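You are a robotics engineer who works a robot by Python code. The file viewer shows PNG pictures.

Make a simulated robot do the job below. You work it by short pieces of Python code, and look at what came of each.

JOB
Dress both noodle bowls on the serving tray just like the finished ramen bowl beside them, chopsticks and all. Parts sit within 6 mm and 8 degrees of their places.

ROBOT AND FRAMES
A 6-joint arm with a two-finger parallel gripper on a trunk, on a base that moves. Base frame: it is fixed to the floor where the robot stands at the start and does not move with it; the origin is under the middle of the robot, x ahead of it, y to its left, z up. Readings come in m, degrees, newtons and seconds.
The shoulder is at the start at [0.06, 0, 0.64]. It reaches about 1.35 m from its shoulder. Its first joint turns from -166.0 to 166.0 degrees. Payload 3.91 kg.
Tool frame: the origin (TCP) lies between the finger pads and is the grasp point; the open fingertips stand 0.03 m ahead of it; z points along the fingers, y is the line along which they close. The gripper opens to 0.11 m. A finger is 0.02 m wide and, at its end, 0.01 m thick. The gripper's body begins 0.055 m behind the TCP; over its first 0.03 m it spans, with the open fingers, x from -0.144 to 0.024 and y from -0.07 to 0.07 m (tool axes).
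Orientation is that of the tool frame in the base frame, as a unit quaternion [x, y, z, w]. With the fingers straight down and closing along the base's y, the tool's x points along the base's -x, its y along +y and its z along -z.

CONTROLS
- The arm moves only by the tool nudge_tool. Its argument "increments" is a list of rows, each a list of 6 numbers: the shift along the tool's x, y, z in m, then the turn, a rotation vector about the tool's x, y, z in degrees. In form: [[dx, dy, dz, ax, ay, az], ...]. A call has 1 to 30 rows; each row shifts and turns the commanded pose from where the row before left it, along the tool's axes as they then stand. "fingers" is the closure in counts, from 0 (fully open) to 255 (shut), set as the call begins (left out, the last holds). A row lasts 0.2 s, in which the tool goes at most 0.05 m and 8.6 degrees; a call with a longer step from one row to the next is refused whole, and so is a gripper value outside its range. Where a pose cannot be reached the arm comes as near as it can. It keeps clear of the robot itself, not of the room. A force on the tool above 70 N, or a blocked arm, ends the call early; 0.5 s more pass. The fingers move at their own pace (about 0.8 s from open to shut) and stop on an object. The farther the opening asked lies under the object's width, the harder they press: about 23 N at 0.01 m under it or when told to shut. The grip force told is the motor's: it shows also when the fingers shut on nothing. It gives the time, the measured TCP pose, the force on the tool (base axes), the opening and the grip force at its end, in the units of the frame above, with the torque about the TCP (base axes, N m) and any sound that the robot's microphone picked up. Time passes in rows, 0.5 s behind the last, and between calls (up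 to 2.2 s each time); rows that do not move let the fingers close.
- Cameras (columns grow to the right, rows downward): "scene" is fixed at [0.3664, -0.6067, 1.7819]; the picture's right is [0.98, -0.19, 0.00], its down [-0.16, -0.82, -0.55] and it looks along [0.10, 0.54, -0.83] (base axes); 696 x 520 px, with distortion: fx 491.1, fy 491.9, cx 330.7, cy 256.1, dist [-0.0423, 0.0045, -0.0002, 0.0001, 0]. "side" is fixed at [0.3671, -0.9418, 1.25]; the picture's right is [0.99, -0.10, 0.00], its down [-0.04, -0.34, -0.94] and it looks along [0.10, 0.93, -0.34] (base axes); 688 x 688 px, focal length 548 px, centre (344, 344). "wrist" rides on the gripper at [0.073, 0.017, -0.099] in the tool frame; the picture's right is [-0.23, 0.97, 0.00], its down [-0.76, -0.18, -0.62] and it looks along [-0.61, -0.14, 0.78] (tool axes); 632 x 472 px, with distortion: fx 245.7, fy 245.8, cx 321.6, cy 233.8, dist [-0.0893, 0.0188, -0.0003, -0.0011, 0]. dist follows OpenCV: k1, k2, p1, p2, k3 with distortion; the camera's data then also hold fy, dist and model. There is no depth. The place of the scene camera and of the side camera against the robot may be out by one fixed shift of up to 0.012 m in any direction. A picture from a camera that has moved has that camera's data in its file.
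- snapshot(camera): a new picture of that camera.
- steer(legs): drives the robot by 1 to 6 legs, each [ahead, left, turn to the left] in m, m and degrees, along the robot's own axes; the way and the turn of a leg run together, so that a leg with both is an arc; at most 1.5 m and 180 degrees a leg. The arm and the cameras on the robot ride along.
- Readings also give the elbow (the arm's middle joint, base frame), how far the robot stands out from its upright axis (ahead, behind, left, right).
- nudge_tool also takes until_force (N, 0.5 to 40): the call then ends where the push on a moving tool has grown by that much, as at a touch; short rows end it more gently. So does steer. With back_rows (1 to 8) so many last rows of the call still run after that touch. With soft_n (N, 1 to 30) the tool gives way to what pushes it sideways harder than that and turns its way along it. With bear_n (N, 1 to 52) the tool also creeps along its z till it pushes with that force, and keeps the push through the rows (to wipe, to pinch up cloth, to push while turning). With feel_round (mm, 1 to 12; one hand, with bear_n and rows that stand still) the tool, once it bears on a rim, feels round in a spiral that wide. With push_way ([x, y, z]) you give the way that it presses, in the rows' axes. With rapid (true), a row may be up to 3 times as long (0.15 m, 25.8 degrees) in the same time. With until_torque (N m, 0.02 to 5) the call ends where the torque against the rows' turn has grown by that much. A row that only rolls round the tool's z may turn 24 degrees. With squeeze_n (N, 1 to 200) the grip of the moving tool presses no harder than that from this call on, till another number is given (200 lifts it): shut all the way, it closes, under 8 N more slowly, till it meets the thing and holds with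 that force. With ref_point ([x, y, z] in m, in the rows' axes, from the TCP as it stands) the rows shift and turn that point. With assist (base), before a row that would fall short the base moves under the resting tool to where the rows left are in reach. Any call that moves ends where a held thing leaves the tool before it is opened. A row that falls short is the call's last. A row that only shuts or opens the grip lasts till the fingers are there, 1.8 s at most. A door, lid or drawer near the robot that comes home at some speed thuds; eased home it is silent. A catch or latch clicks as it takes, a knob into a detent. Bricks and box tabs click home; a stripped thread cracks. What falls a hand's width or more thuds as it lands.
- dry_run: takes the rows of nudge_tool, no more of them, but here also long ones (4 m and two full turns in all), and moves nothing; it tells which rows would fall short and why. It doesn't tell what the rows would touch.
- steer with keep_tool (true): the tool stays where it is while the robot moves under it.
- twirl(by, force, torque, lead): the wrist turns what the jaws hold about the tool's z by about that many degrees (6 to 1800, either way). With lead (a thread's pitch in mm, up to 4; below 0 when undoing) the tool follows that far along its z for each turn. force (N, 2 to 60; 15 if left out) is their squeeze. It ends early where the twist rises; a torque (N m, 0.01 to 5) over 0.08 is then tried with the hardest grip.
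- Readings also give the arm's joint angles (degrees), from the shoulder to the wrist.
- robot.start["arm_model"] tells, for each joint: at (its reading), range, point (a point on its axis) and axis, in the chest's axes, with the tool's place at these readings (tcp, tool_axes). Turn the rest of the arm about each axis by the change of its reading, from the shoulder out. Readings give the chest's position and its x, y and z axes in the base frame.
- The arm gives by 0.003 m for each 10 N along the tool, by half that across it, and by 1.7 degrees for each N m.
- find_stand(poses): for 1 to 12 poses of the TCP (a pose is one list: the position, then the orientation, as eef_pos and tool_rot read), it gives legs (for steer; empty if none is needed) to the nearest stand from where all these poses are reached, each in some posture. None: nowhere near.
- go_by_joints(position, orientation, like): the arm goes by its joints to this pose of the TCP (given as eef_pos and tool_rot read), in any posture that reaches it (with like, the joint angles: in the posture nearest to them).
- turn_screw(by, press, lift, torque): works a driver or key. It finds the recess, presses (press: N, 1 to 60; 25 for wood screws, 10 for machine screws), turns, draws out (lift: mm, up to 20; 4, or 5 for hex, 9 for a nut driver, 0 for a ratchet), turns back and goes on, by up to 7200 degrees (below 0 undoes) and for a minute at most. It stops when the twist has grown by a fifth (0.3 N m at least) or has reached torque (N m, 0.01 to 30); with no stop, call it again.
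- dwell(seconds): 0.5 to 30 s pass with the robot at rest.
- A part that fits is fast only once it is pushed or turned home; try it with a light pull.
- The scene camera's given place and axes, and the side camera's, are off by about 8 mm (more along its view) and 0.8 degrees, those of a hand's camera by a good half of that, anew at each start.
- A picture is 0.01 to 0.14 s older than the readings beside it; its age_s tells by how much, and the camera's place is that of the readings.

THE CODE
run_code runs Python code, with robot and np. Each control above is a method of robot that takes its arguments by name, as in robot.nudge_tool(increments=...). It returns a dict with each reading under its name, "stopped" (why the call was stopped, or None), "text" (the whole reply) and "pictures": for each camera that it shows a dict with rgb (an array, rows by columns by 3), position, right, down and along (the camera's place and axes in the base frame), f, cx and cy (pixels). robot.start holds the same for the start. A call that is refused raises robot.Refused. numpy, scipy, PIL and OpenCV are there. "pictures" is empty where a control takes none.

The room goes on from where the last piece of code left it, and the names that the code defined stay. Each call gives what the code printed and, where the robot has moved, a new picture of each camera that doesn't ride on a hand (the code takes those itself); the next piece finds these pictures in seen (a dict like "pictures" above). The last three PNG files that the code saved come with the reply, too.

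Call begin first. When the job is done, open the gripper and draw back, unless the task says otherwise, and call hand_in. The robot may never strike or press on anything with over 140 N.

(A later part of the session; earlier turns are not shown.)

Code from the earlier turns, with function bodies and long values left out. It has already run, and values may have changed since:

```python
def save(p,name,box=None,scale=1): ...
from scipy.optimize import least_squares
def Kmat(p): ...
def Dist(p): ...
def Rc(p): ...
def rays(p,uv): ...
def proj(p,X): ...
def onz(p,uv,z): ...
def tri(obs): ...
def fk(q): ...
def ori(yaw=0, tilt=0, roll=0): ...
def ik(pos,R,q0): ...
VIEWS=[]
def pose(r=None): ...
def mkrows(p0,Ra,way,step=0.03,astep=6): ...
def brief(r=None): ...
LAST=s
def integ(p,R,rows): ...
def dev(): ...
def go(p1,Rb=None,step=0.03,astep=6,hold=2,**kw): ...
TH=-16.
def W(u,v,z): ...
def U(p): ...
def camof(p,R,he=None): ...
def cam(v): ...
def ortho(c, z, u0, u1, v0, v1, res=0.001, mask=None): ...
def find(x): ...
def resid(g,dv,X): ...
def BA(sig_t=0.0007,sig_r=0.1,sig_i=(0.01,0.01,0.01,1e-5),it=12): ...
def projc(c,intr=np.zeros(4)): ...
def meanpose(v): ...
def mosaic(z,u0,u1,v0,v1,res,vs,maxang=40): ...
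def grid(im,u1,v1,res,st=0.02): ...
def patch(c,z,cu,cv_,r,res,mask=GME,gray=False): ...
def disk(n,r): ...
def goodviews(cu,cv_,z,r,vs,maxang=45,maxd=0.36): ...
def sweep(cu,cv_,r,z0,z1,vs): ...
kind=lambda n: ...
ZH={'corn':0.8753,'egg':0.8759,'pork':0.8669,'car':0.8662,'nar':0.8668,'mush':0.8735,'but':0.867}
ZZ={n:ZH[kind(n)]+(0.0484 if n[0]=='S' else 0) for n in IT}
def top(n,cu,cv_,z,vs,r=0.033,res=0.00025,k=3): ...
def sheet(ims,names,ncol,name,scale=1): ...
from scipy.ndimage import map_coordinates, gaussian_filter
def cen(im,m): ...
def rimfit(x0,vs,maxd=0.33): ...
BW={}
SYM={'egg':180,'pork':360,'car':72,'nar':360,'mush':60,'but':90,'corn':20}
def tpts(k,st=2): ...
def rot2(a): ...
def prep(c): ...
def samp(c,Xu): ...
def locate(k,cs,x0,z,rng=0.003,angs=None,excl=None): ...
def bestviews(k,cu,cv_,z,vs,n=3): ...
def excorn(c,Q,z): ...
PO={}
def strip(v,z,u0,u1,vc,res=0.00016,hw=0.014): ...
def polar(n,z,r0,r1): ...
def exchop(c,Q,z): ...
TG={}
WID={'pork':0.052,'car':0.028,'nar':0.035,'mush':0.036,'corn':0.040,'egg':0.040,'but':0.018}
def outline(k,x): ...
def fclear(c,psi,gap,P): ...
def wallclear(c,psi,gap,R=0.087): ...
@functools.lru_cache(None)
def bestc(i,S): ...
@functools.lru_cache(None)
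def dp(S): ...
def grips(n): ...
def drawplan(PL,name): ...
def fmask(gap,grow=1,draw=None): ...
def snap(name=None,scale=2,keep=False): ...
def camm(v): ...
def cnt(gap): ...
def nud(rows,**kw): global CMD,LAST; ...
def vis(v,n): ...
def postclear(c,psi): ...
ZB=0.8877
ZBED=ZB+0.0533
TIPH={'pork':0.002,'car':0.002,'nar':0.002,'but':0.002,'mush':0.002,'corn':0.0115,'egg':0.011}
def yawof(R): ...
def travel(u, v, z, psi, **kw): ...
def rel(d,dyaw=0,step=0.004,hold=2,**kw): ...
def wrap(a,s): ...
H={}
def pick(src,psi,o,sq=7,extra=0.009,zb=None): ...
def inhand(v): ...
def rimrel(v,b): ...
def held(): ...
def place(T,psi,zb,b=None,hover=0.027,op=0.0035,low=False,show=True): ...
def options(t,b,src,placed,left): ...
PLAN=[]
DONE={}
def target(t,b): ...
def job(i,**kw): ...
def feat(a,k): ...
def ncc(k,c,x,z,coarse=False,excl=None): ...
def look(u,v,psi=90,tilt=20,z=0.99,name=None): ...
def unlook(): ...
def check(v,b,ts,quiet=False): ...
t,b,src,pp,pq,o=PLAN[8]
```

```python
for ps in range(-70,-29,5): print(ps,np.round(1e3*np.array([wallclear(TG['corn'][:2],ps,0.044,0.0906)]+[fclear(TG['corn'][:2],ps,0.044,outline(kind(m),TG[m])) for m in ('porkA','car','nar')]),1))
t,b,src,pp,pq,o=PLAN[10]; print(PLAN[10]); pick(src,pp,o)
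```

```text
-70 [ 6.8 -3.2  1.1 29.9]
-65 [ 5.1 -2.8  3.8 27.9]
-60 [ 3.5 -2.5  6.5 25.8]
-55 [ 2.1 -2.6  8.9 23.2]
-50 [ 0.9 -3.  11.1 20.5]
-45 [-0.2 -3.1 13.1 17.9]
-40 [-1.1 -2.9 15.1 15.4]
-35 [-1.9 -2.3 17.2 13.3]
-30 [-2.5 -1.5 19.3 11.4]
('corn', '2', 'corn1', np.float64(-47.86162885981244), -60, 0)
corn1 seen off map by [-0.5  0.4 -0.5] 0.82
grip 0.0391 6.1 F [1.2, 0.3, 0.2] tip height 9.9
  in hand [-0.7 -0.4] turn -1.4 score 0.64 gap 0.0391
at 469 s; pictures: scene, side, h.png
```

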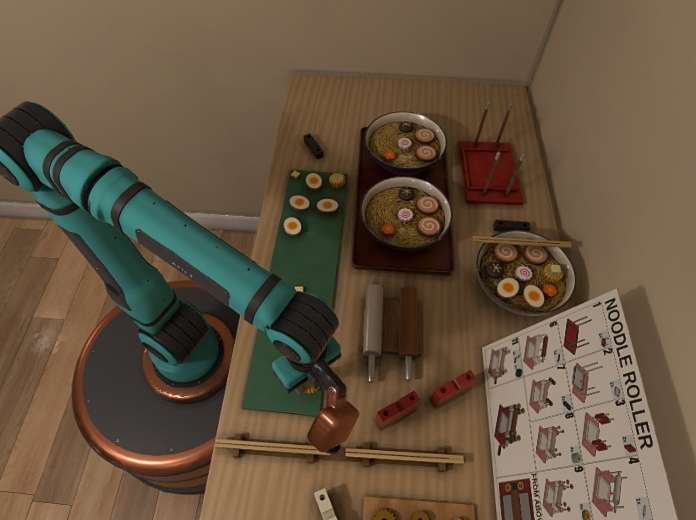

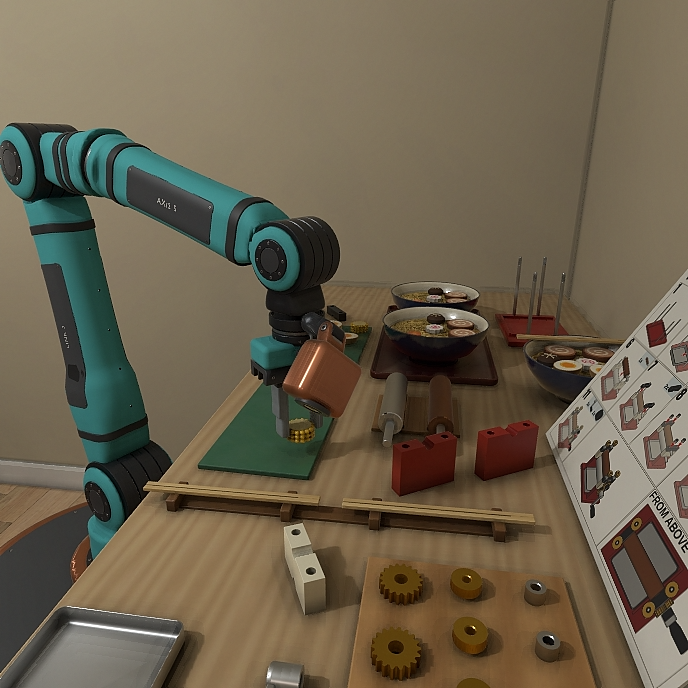

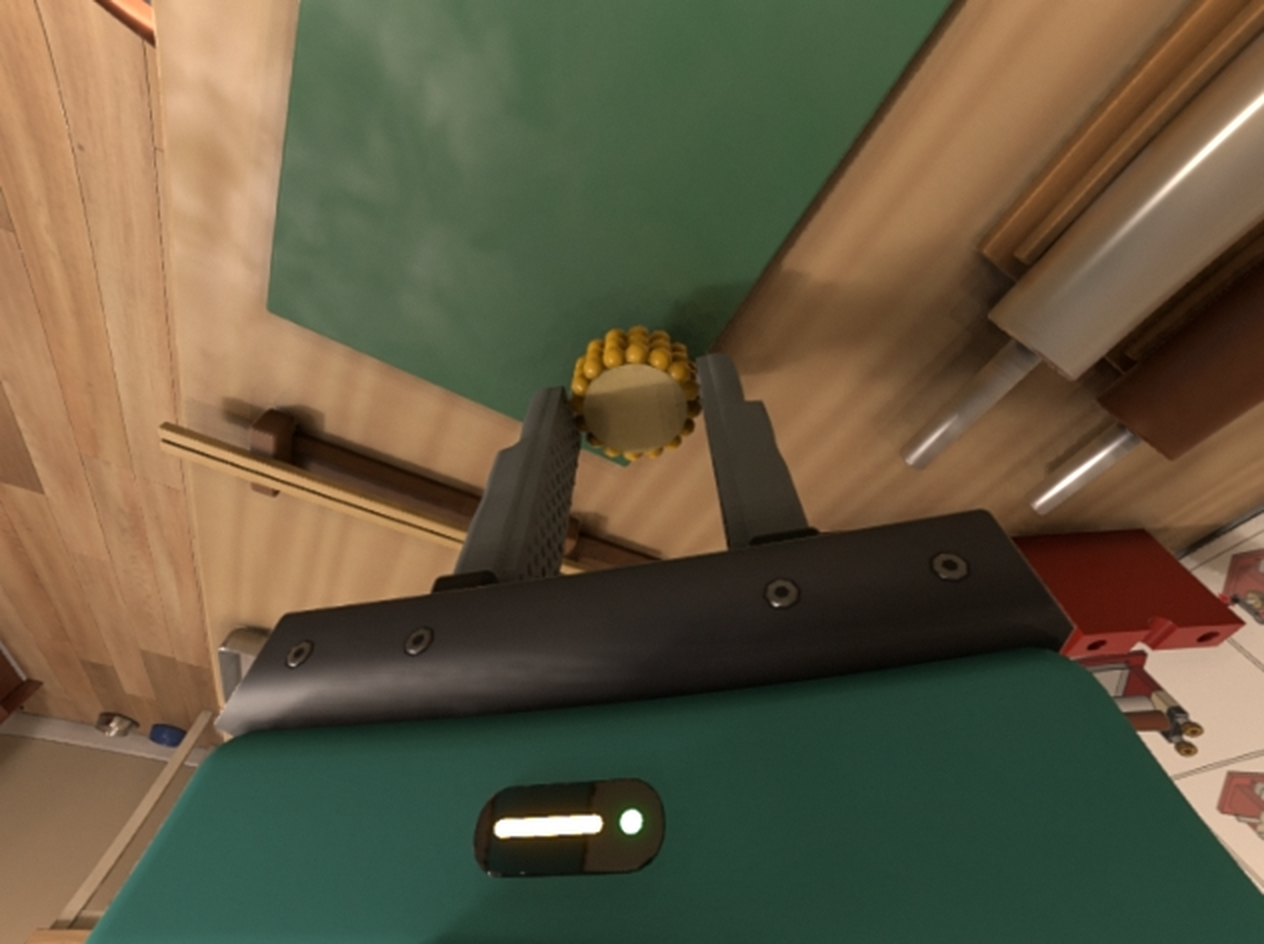

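```python
def place(T,psi,zb,b=None,hover=0.027,op=0.0035,low=False,show=True,up=0):
    k=H['k']; xy,a=held(); zg=zb+H['tip']
    def want(xy,a):
        ps=psi+(np.clip(wrap(T[2]-a-psi,SYM[k]),-8,8) if k!='corn' else 0); return T[:2]-rot2(ps)@xy,ps
    c,ps=want(xy,a)
    if low: go(W(*c,zg+hover),ori(TH+ps))
    else: travel(*c,zg+hover,ps)
    assert abs(LAST['finger_gap']-H['gap'])<0.002
    def fix():
        v=snap(); inhand(v); me=U(v['fit'][0]); c,ps=want(*held())
        e,n=rimrel(v,b) if b else (np.zeros(2),0)
        print('  rim off',(e*1e3).round(1),n,'tool off',((me[:2]-c-e)*1e3).round(1))
        assert np.linalg.norm(e)<0.0035
        return np.r_[c+e-me[:2],0],ps-yawof(v['fit'][1]),me
    d,dy,me=fix(); rel(d,dy,hold=0)
    r=rel([0,0,zg+0.005-me[2]],step=0.003,hold=1,until_force=3)
    assert not r['stopped'],r['text']
    d,dy,me=fix(); rel(d,0,step=0.001,hold=0)
    r=rel([0,0,zg-0.004-me[2]],step=0.0005,hold=0,until_force=2)
    v=snap(); me=U(v['fit'][0]); print('  down: touch',bool(r['stopped']),'height',round((me[2]-zg)*1e3,1),'F',r['wrist_force'])
    assert r['stopped'] and me[2]-zg<0.003
    if up: rel([0,0,up],hold=0)
    r=nud([[0.]*6]*4,fingers=cnt(LAST['finger_gap']+op+0.0005)); print('  open',r['finger_gap'],r['grasp_force'],r['wrist_force'])
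    rel([0,0,0.012],step=0.002,hold=0); rel([0,0,0.038],step=0.008)
    v=snap('p.png' if show else None); e,n=rimrel(v,b) if b else (np.zeros(2),0)
    y,sc=locate(k,[camm(v)],T[:2],ZH[k]+zb-ZB,angs=T[2]+np.array([-8,0,8]))
    print('  RESULT err mm',((y[:2]-e-T[:2])*1e3).round(1),'deg',round(wrap(y[2]-T[2],SYM[k]),1),'score',round(sc,2),'rim',(e*1e3).round(1),n)
    return y
WID['corn']=0.0395; TIPH['corn']=0.012
DONE[t,b]=place(target(t,b),pq,ZBED,b,up=0.0006)
v=look(BW['2'][0],BW['2'][1]-0.01,psi=-90,z=1.0,name='a.png'); check(v,'2',['nar','car','porkA','porkB','mush','corn']);
```

```text
in hand [ 0.2 -0.2] turn 0.5 score 0.77 gap 0.0391
  rim off [-0.4  0.6] 63 tool off [ 1.6 -1.6]
  in hand [0.3 0. ] turn 1.5 score 0.82 gap 0.0391
  rim off [-1.4  1.2] 61 tool off [ 2.9 -1.8]
  down: touch True height 0.4 F [0.1, 0.3, 1.2]
  open 0.043 0.0 [-1.0, -0.2, -0.3]
  RESULT err mm [-1.4  0.8] deg -9.0 score 0.86 rim [-0.  -0.4] 65
nar 2 err mm,deg,score [-1.16 -0.82 -1.53  0.99] rim [ 0.2 -0.1] 85
car 2 err mm,deg,score [-0.8   0.94 -0.76  0.81] rim [ 0.2 -0.1] 85
porkA 2 err mm,deg,score [-0.24  0.5   0.67  0.95] rim [ 0.2 -0.1] 85
porkB 2 err mm,deg,score [-1.21 -1.41 -1.96  0.98] rim [ 0.2 -0.1] 85
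mush 2 err mm,deg,score [-0.29 -1.5  -0.89  0.91] rim [ 0.2 -0.1] 85
corn 2 err mm,deg,score [-1.89  0.72 -9.03  0.88] rim [ 0.2 -0.1] 85
at 492 s; pictures: scene, side, p.png, a.png
```

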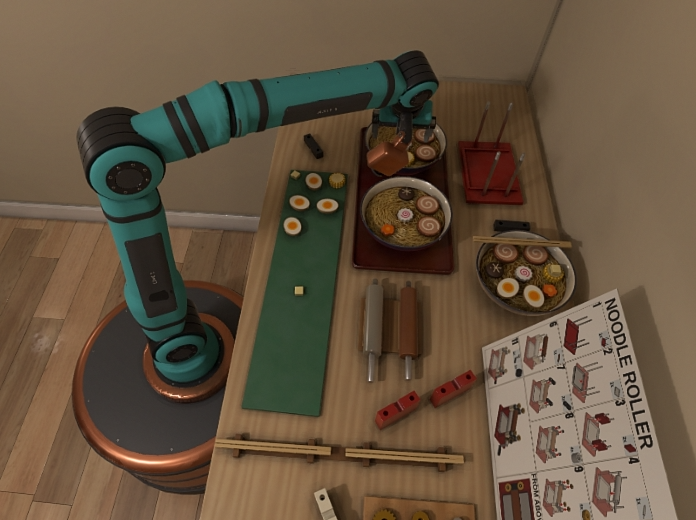

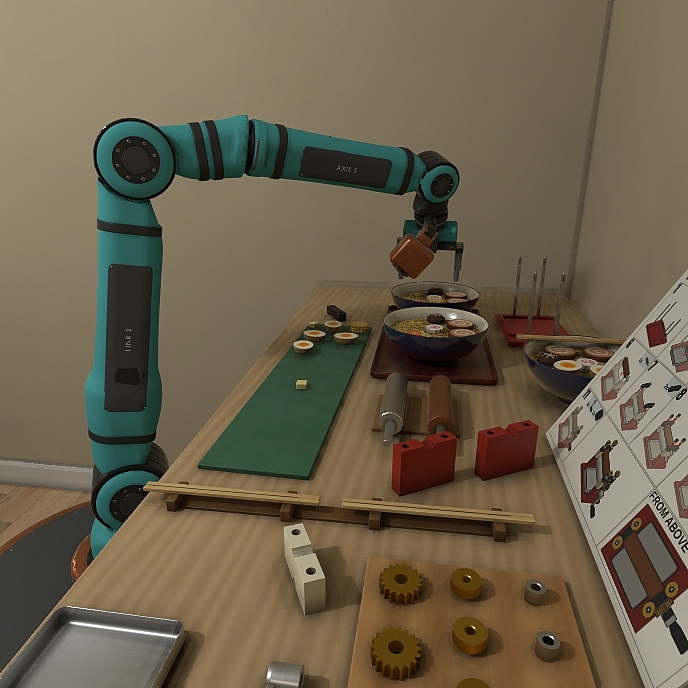

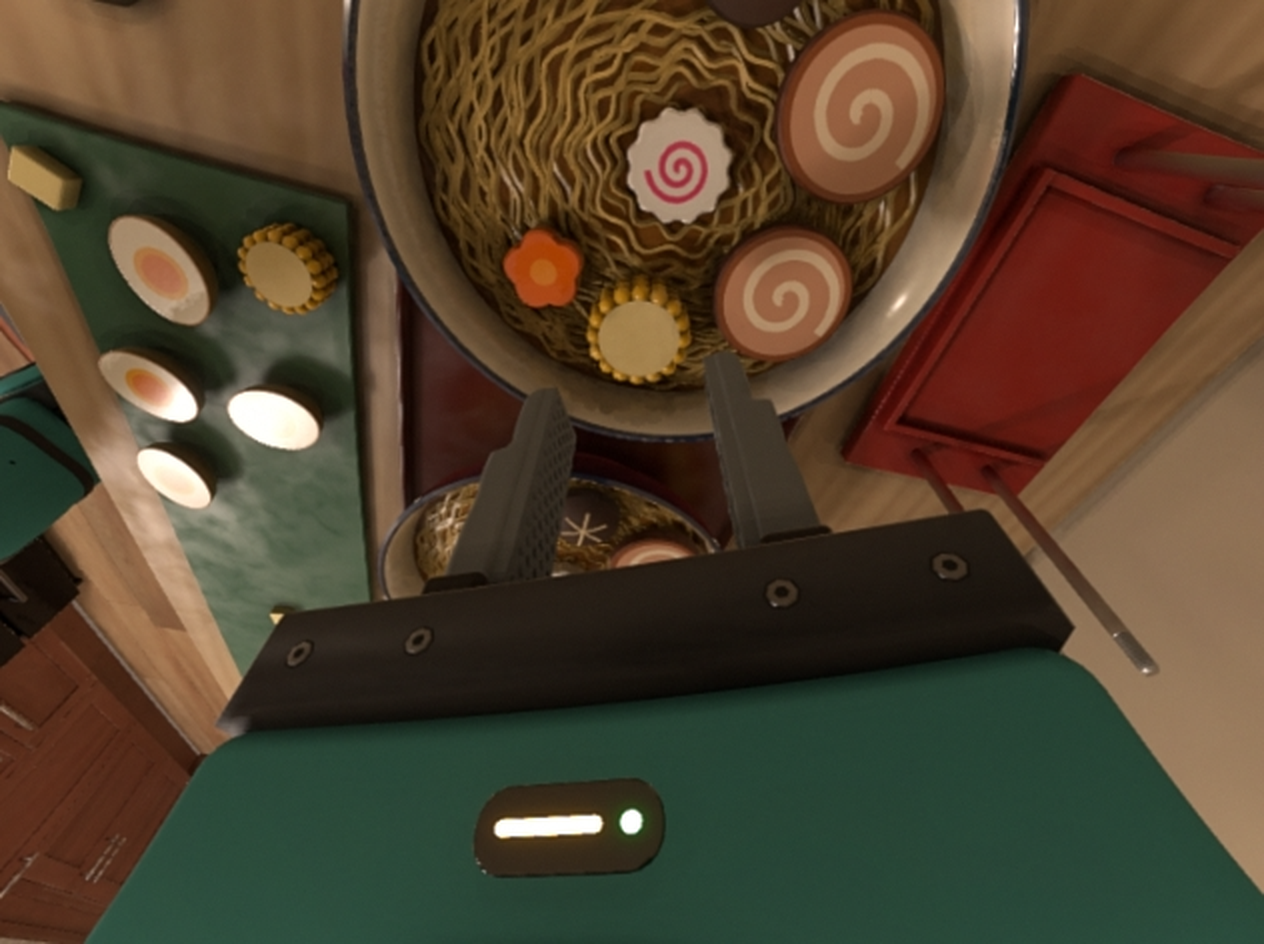

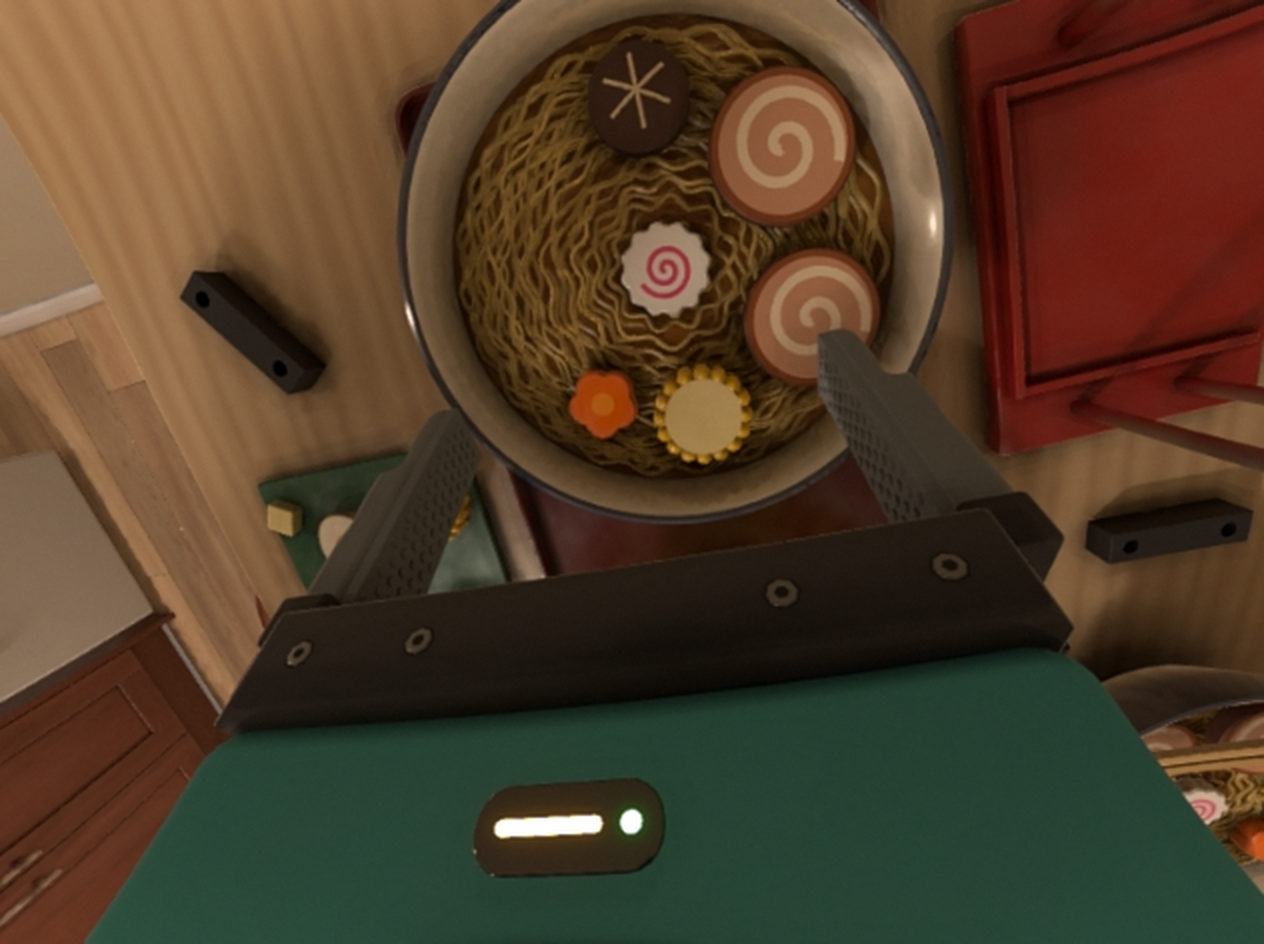

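```python
def cornphase(c,x,z):
    an=np.radians(np.arange(0,360,1.)); rr=np.arange(0.0165,0.0195,0.0005)
    P=np.stack([x[0]+np.cos(an)[:,None]*rr,x[1]+np.sin(an)[:,None]*rr,np.full((360,len(rr)),z-0.002)],2)
    a=samp(c,P.reshape(-1,3))[0][:,0].reshape(360,-1).mean(1); a=np.log(a+5); F=np.fft.rfft(a-a.mean()); n=10+np.argmax(abs(F[10:30]))
    return n,round(-np.degrees(np.angle(F[n]))/n,1),round(abs(F[n]),1)
for i in (6,7,8,9): print('sample',cornphase(cam(VIEWS[i]),PO['S_corn'],ZZ['S_corn']))
e,n=rimrel(v,'2'); print('mine',cornphase(cam(v),target('corn','2')[:2]+e+[-0.0019,0.0007],ZZ['S_corn']+0.005))
for n in ('corn0','corn1'): print(n,[cornphase(c,PO[n],ZZ[n]) for c in bestviews('corn',*PO[n][:2],ZZ[n],VIEWS)])
sheet([np.rot90(patch(cam(VIEWS[9]),ZZ['S_corn'],*PO['S_corn'][:2],0.025,0.0001)[0],-1),patch(cam(v),ZZ['S_corn']+0.005,*target('corn','2')[:2],0.025,0.0001)[0]],['sample','mine'],2,'b.png')
```

```text
sample (np.int64(16), np.float64(1.0), np.float64(20.7))
sample (np.int64(16), np.float64(0.7), np.float64(21.7))
sample (np.int64(16), np.float64(1.1), np.float64(28.2))
sample (np.int64(16), np.float64(0.8), np.float64(23.9))
mine (np.int64(16), np.float64(-8.6), np.float64(45.8))
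corn0 [(np.int64(15), np.float64(2.0), np.float64(15.0)), (np.int64(16), np.float64(3.2), np.float64(16.9)), (np.int64(15), np.float64(2.7), np.float64(24.7))]
corn1 [(np.int64(16), np.float64(3.3), np.float64(29.2)), (np.int64(16), np.float64(3.1), np.float64(33.6)), (np.int64(16), np.float64(3.3), np.float64(35.4))]
at 492 s; pictures: b.png
```

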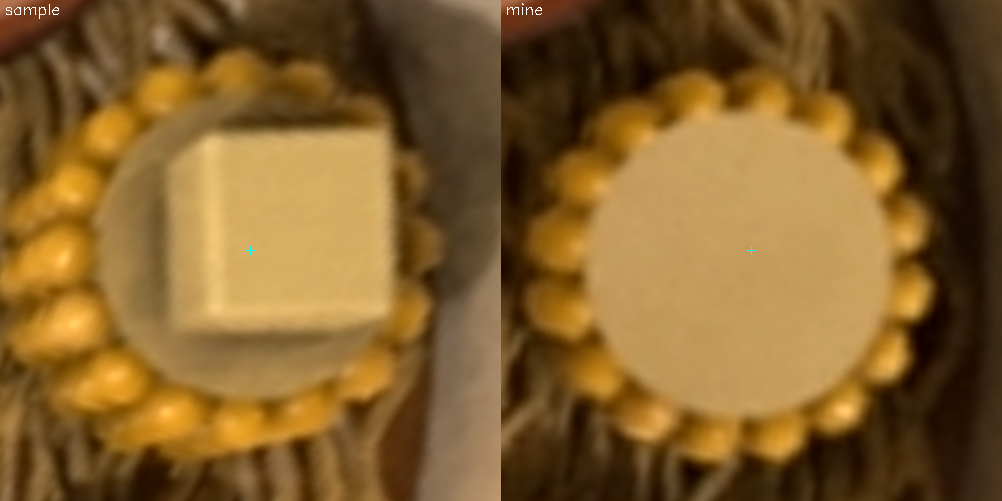

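```python
SYM['corn']=22.5
unlook()
T=target('corn','2'); PO['corn_b2']=T+[-0.0017,0.0007,-9.2]
pick('corn_b2',-68,0,extra=0.007,zb=ZBED)
DONE['corn','2']=place(T,-58.6,ZBED,'2',up=0.0006,low=True)
PLAN[11]=('corn','1','corn0',-62+92.3-22.5*3,-62,0); print(PLAN[11], fclear(PO['corn0'][:2],PLAN[11][3],0.049,outline('egg',PO['egg0'])))
job(11,up=0.0006)
```

```text
corn_b2 seen off map by [-0.3 -0.2 -0.4] 0.86
grip 0.0389 5.6 F [-0.3, -0.3, 1.0] tip height 11.9
  in hand [ 0.1 -0.4] turn -0.2 score 0.69 gap 0.0389
  in hand [ 0.2 -0.6] turn -0.0 score 0.65 gap 0.0389
  rim off [0.3 0.2] 64 tool off [ 2.5 -1.7]
  in hand [ 0.3 -0.5] turn 0.6 score 0.74 gap 0.0389
  rim off [-0.1  0.1] 61 tool off [-0.2 -0.9]
  down: touch True height 0.2 F [0.9, 0.8, 1.2]
  open 0.0432 0.1 [0.2, 0.2, -0.3]
  RESULT err mm [-0.8  1.1] deg 0.4 score 0.89 rim [-1.2  0.4] 66
('corn', '1', 'corn0', -37.2, -62, 0) 0.008375079196668548
== corn bowl 1
corn0 seen off map by [-0.3  0.2 -0.5] 0.86
grip 0.0395 5.7 F [0.1, 0.4, 0.7] tip height 11.8
  in hand [-0.3 -0.4] turn -1.3 score 0.71 gap 0.0395
  in hand [ 0.2 -0.3] turn 0.1 score 0.72 gap 0.0395
  rim off [-1.3  1.3] 63 tool off [ 0.4 -1.8]
  in hand [ 0.4 -0.2] turn 0.6 score 0.77 gap 0.0395
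  rim off [-0.4 -0.5] 63 tool off [0.1 0.1]
  down: touch True height 0.2 F [-0.9, 0.3, 0.3]
  open 0.0431 0.1 [0.2, -0.9, -0.2]
  RESULT err mm [ 0.5 -0.3] deg 0.3 score 0.89 rim [-0. -0.] 65
at 544 s; pictures: scene, side, h.png, p.png
```

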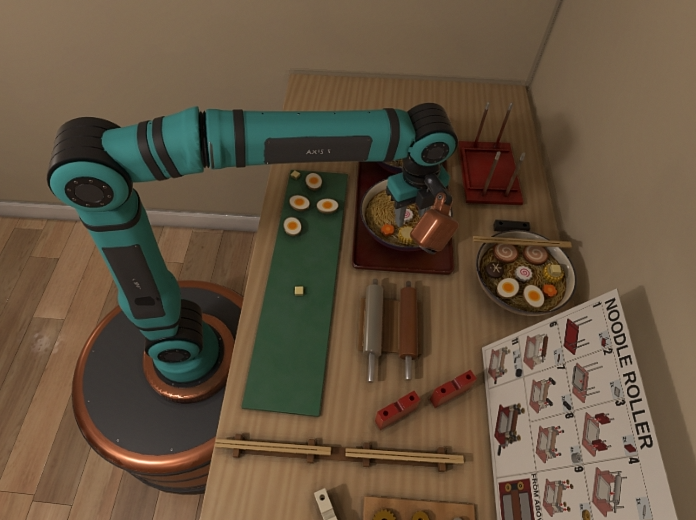

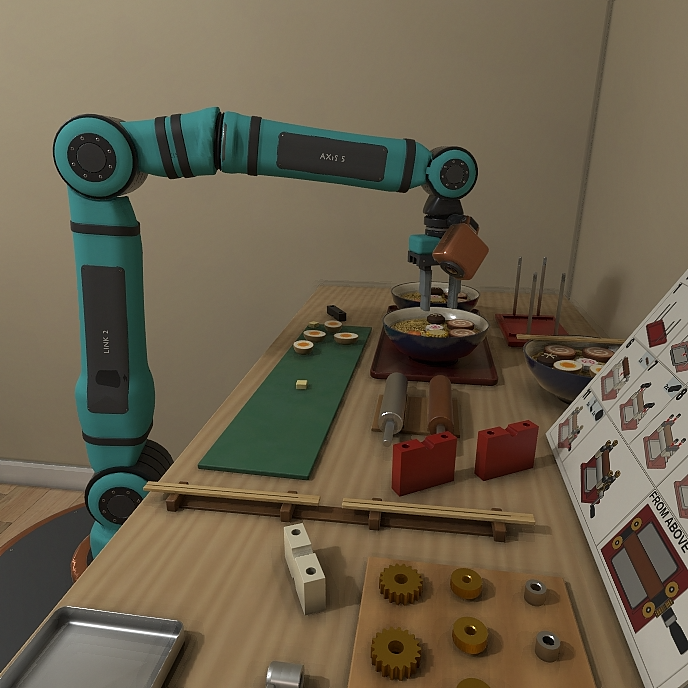

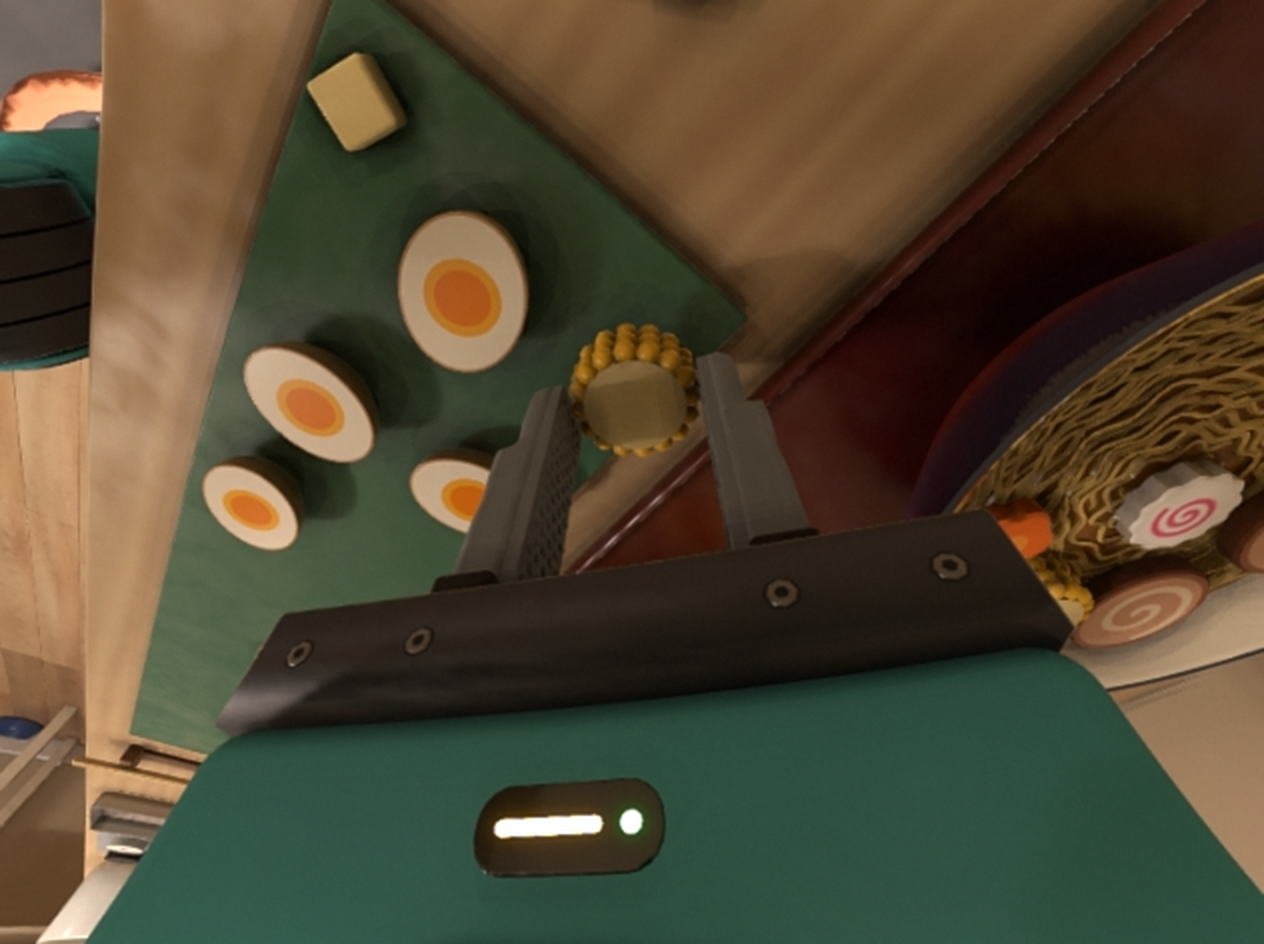

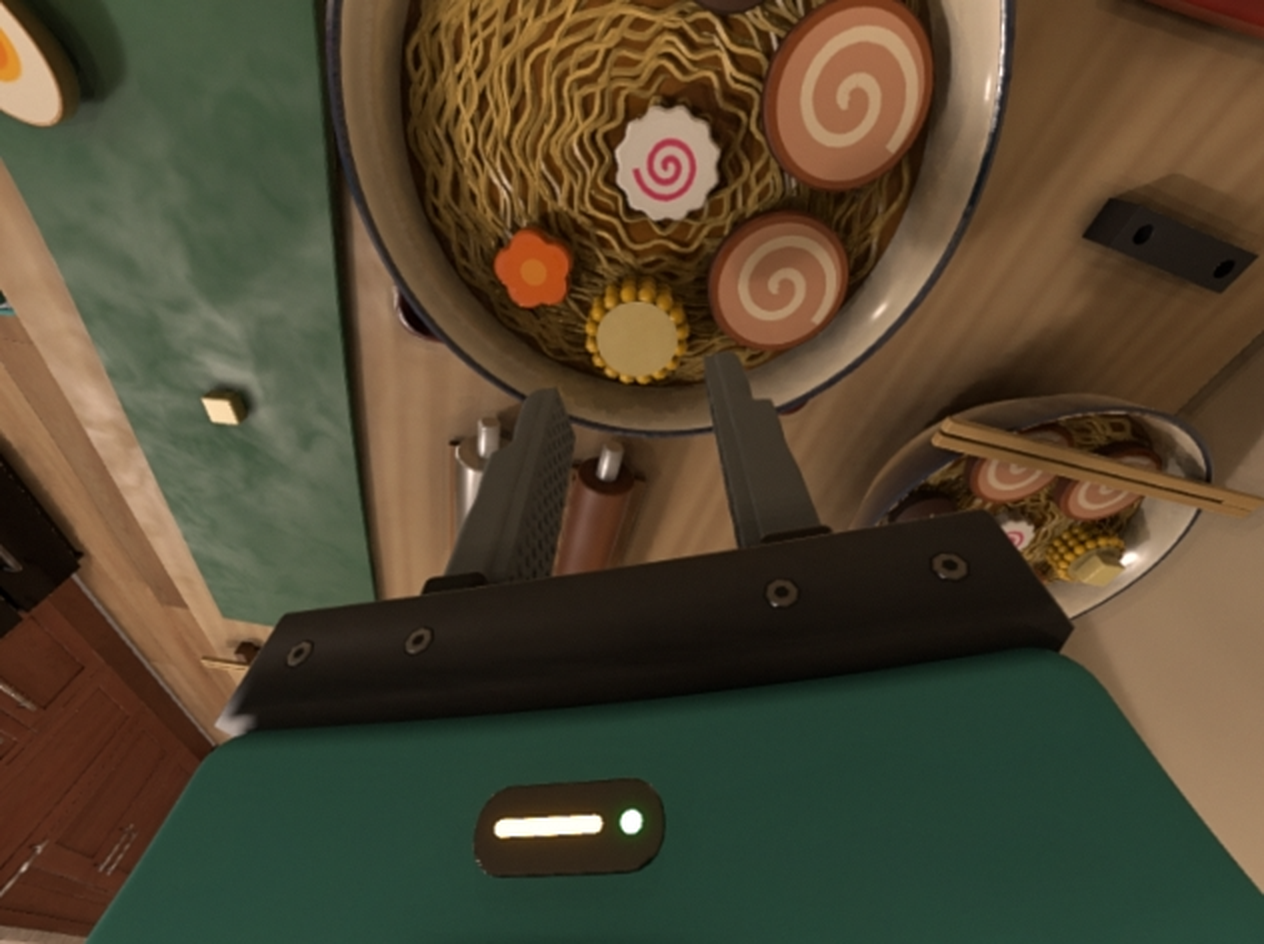

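```python
for n in ['egg1','egg2','egg3','S_eggA','S_eggB']:
    im=top(n,*PO[n][:2],ZZ[n],VIEWS,k=2); a=np.radians(np.arange(360)); r_=np.arange(60,125,0.25)
    pr=np.array([r_[np.argmax(map_coordinates(im[...,2],[132-np.cos(t)*r_,132-np.sin(t)*r_],order=1)<75)] for t in a])*0.25
    print(n,[round(2*abs((pr*np.exp(1j*m*a)).mean()),2) for m in (1,2,3,4)])
TIPH['egg']=0.0115
t,b,src,pp,pq,o=PLAN[12]; print(PLAN[12]); pick(src,pp,o)
```

```text
egg1 [np.float64(0.03), np.float64(2.95), np.float64(0.01), np.float64(0.29)]
egg2 [np.float64(0.05), np.float64(2.92), np.float64(0.01), np.float64(0.28)]
egg3 [np.float64(0.05), np.float64(2.94), np.float64(0.01), np.float64(0.28)]
S_eggA [np.float64(0.03), np.float64(2.91), np.float64(0.0), np.float64(0.28)]
S_eggB [np.float64(0.05), np.float64(2.95), np.float64(0.0), np.float64(0.29)]
('eggA', '2', 'egg1', np.float64(3.9395892005626205), np.float64(10.056130354556004), -0.004)
egg1 seen off map by [-0.2 -0.   0.4] 0.97
grip 0.039 5.4 F [0.9, 1.0, 0.3] tip height 12.8
  in hand [ 5.  -0.3] turn 1.8 score 0.92 gap 0.039
at 556 s; pictures: scene, side, h.png
```

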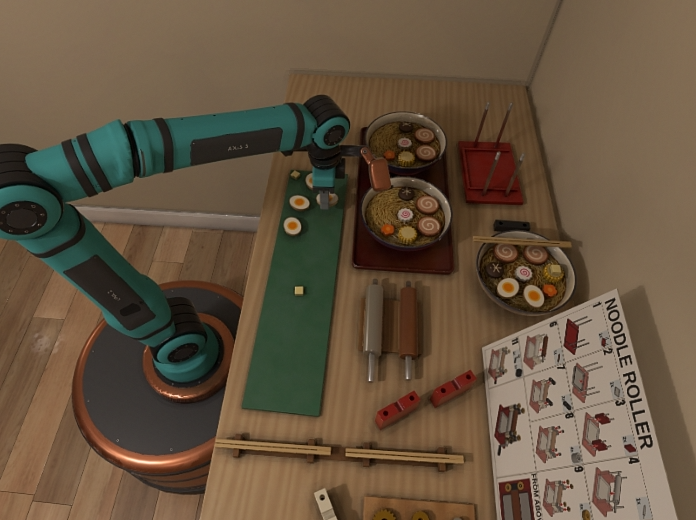

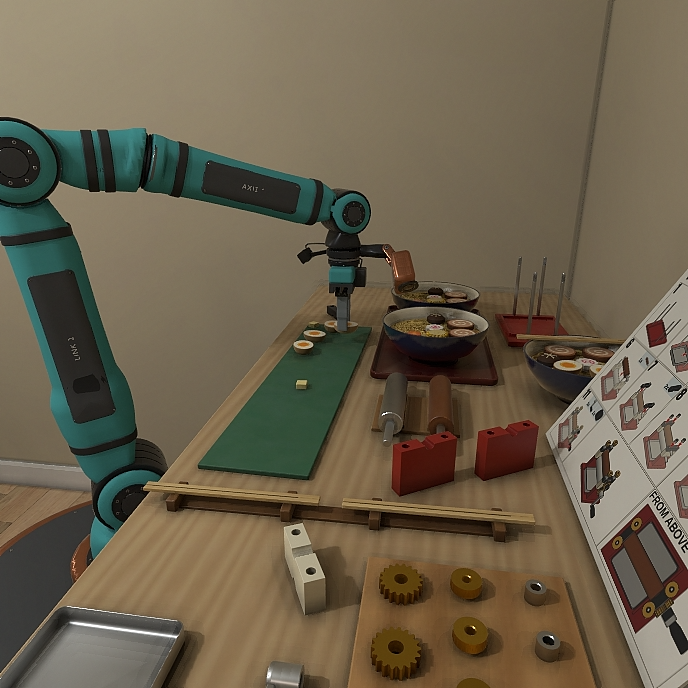

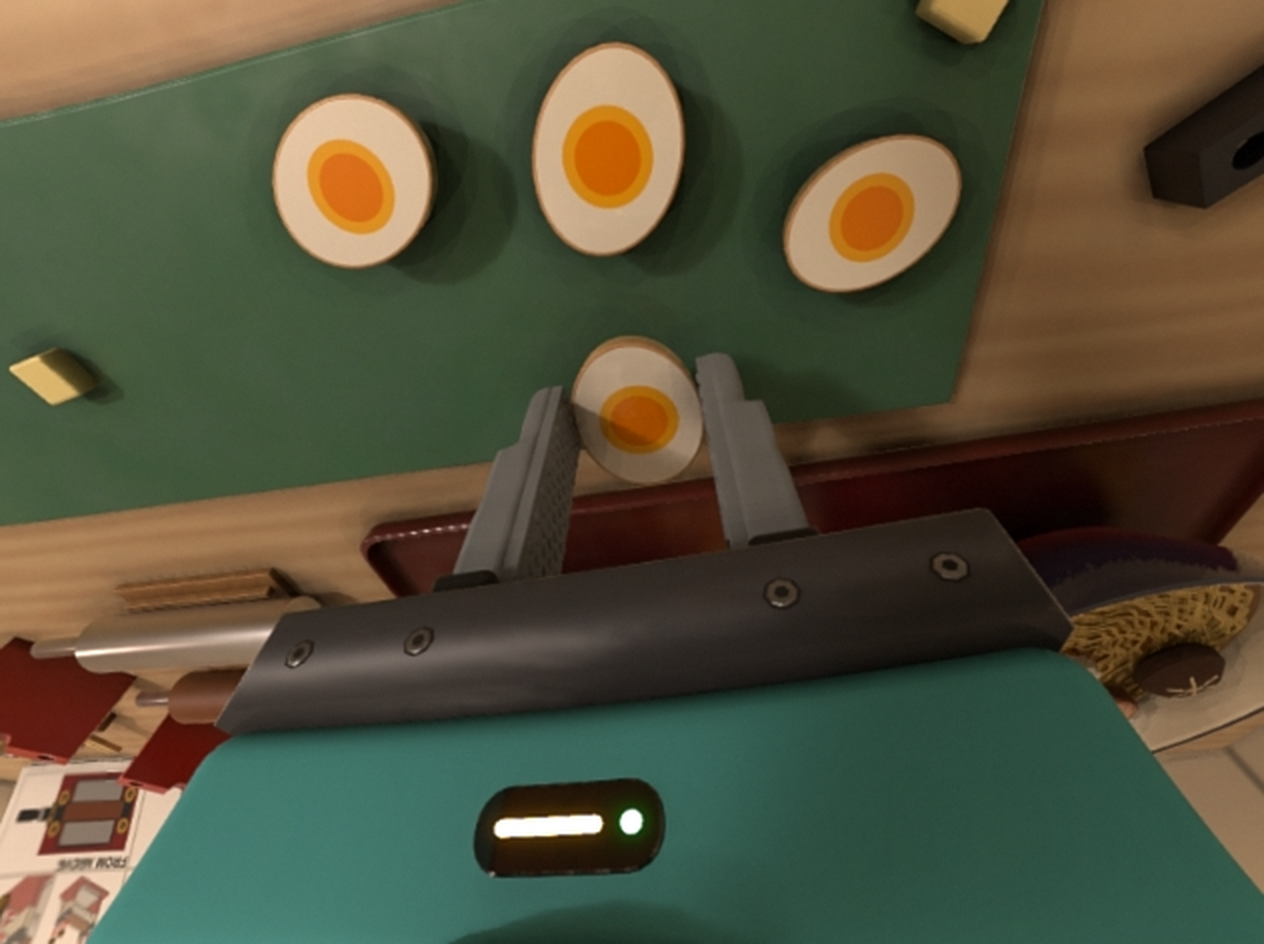

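```python
DONE[t,b]=place(target(t,b),pq,ZBED,b)
TIPH['egg']=0.0108; WID['egg']=0.0395
job(13)
```

```text
in hand [ 5.  -0.1] turn 8.6 score 0.88 gap 0.039
  rim off [ 0.1 -0.4] 64 tool off [ 3.2 -1.3]
  in hand [ 5.  -0.1] turn 2.8 score 0.92 gap 0.039
  rim off [-0.1 -0.7] 48 tool off [-0.1  0.3]
  down: touch True height -1.0 F [-0.6, -0.4, -0.3]
  open 0.0429 0.0 [-0.3, 0.8, 0.7]
  RESULT err mm [-0.9  0.1] deg -3.1 score 0.95 rim [-0.8  0.5] 67
== eggA bowl 1
egg2 seen off map by [-0.1 -0.6 -1. ] 0.93
no 2nd fix 0.9145469923243192 [ 0.0021 -0.0015 -0.0061]
grip 0.039 5.5 F [0.0, 0.2, -0.7] tip height 10.2
  in hand [ 5.9 -0.1] turn 2.1 score 0.89 gap 0.039
  in hand [5.7 0.1] turn 11.2 score 0.89 gap 0.039
  rim off [-0.5 -0.3] 56 tool off [ 2.5 -1.2]
  in hand [5.6 0. ] turn 4.5 score 0.92 gap 0.039
  rim off [ 0.  -0.1] 43 tool off [-2.1  0.6]
  down: touch True height -0.5 F [-0.3, 0.3, 0.8]
  open 0.0428 0.1 [-0.5, -0.5, 0.0]
  RESULT err mm [-0.4 -0.6] deg -5.2 score 0.96 rim [-0.1 -0.6] 66
at 600 s; pictures: scene, side, h.png, p.png
```

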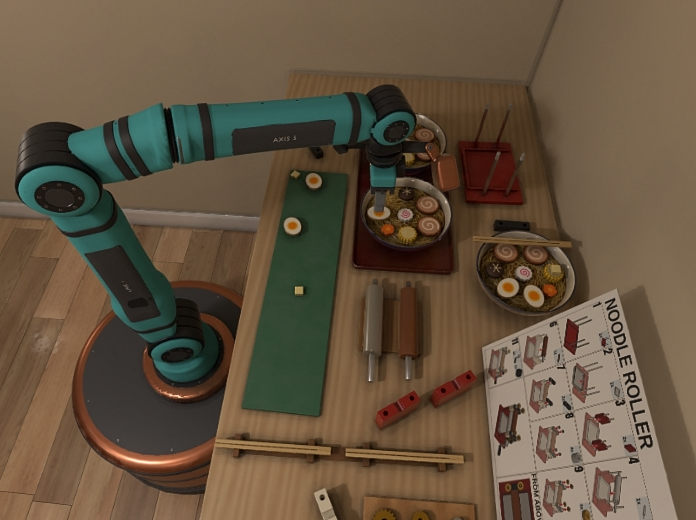

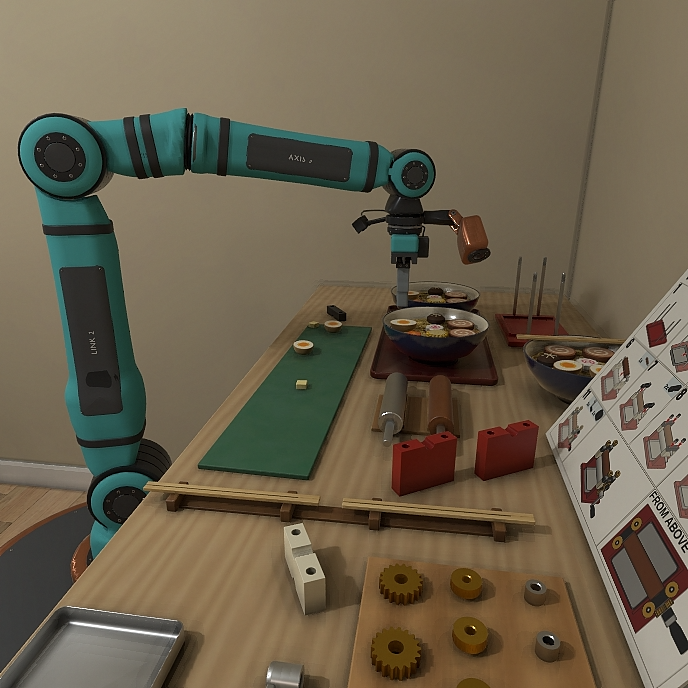

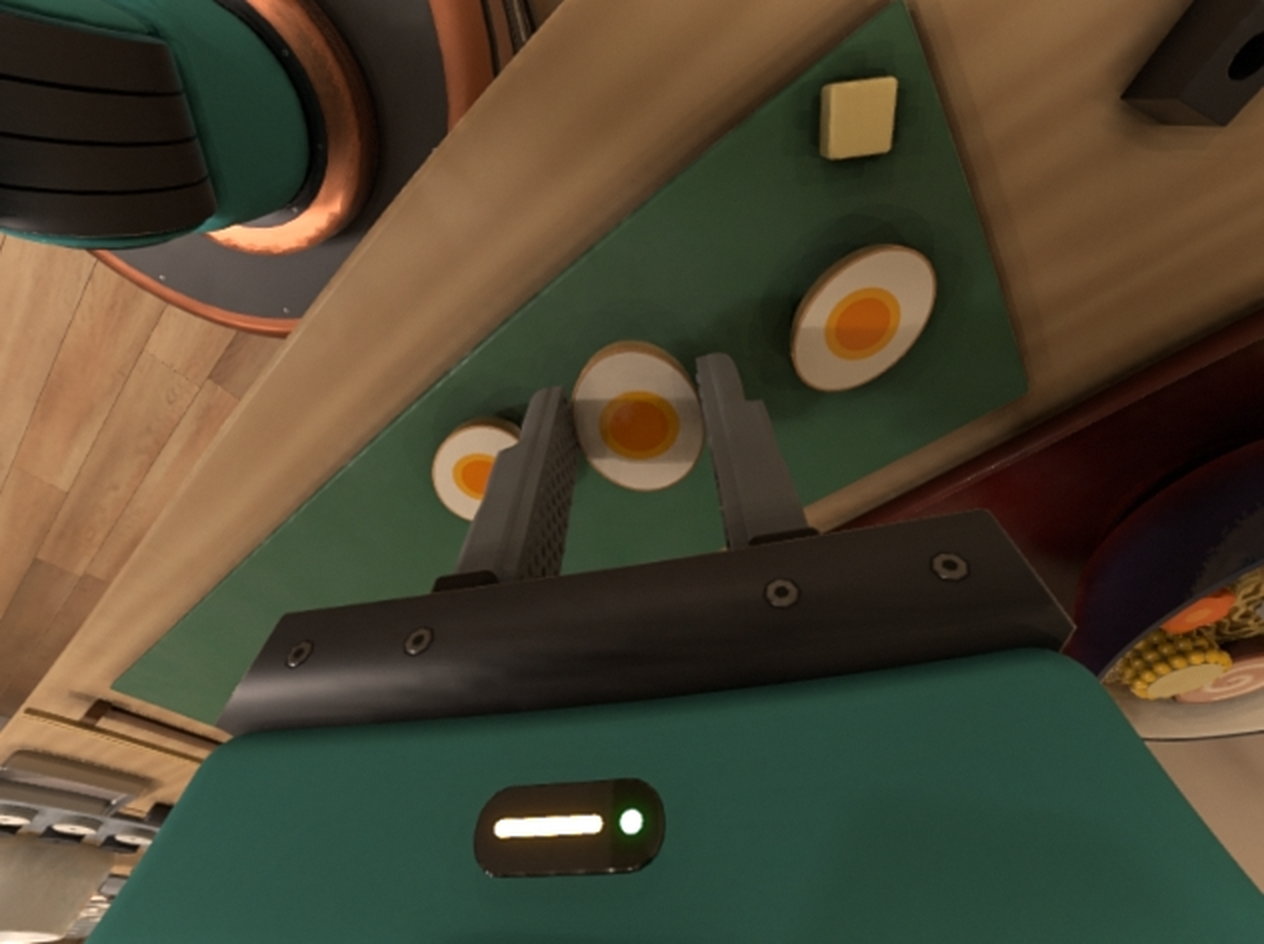

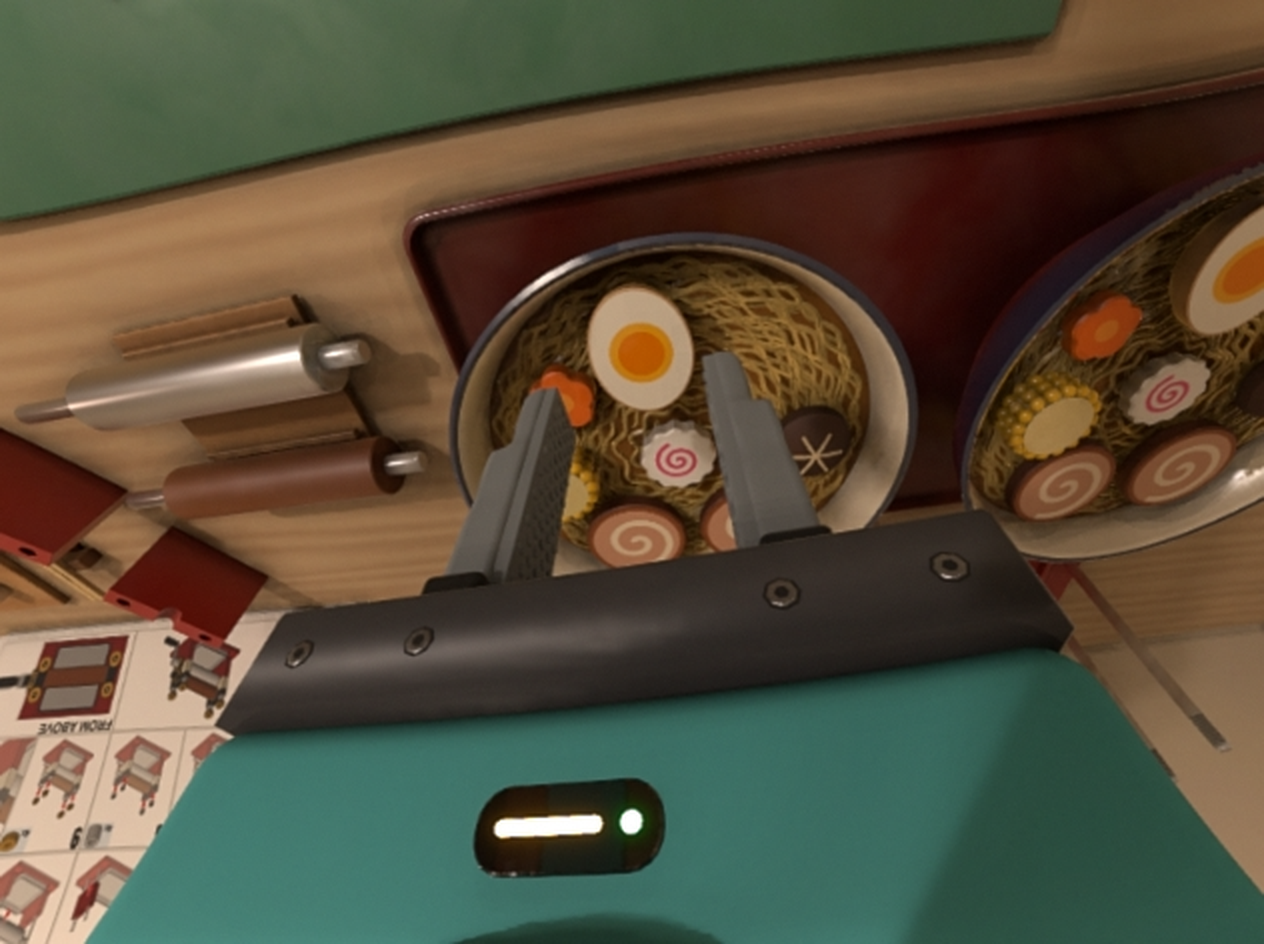

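```python
def eggfit(c,x,z):
    x=np.array(x,float); an=np.radians(np.arange(0,360,4))
    for it in range(3):
        R0_=1/np.sqrt((np.cos(an)/0.0255)**2+(np.sin(an)/0.0195)**2); dr=np.arange(-0.003,0.003,0.0001)
        A=an+np.radians(x[2]); rr=R0_[:,None]+dr
        P=np.stack([x[0]+np.cos(A)[:,None]*rr,x[1]+np.sin(A)[:,None]*rr,np.full(rr.shape,z)],2)
        val,ok=samp(c,P.reshape(-1,3)); ok=ok.reshape(rr.shape).all(1)
        gI=gaussian_filter(val.reshape(*rr.shape,3)[...,2],(0,3),order=(0,1),mode='nearest'); j=gI.argmin(1)
        Q=P[np.arange(len(an)),j,:2][ok&(j>1)&(j<len(dr)-2)]
        def f(y):
            q=(Q-y[:2])@rot2(y[2]); return (np.hypot(q[:,0]/0.0255,q[:,1]/0.0195)-y[3])*22
        o=least_squares(f,np.r_[x,1],loss='cauchy',f_scale=0.2,x_scale=[1e-3,1e-3,1,0.02]); x=o.x[:3]
    return x,round(np.median(abs(o.fun)),2),round(o.x[3],3)
for n in ('S_eggA','S_eggB'): print(n,[eggfit(cam(VIEWS[i]),PO[n],ZZ[n]) for i in (6,7,8)])
EG={}
for b in '12':
    T=target('eggA',b); v=look(T[0]+0.02,T[1],psi=90,z=1.0,name='a.png' if b=='1' else 'b.png'); e,n=rimrel(v,b)
    y,m,sc=eggfit(camm(v),T,ZZ['S_eggA']+0.005); y[:2]-=e; EG[b]=y; print(b,(y-T)*[1e3,1e3,1],m,sc)
    check(v,b,['nar','car','eggA'])
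```

```text
S_eggA [(array([ 0.8768,  0.0375, 98.6607]), np.float64(0.14), np.float64(1.006)), (array([ 0.8768,  0.0374, 98.6439]), np.float64(0.11), np.float64(1.006)), (array([ 0.8768,  0.0374, 98.091 ]), np.float64(0.14), np.float64(1.003))]
S_eggB [(array([ 0.8266,  0.0522, 47.7256]), np.float64(0.13), np.float64(1.006)), (array([ 0.8266,  0.0521, 47.9981]), np.float64(0.09), np.float64(1.004)), (array([ 0.8265,  0.0522, 48.093 ]), np.float64(0.07), np.float64(1.005))]
1 [-0.3894 -0.7988 -4.086 ] 0.09 1.004
nar 1 err mm,deg,score [ 0.07 -1.45 -1.34  0.99] rim [0. 0.] 85
car 1 err mm,deg,score [-1.3   0.61  2.2   0.75] rim [0. 0.] 85
eggA 1 err mm,deg,score [-0.22 -0.81 -5.13  0.94] rim [0. 0.] 85
2 [-0.9585 -0.2745 -2.5436] 0.09 1.001
nar 2 err mm,deg,score [-0.89 -0.73 -1.78  0.99] rim [ 0.4 -0.1] 81
car 2 err mm,deg,score [-0.64  0.85  0.14  0.76] rim [ 0.4 -0.1] 81
eggA 2 err mm,deg,score [-0.81 -0.26 -4.07  0.96] rim [ 0.4 -0.1] 81
at 612 s; pictures: scene, side, a.png, b.png
```

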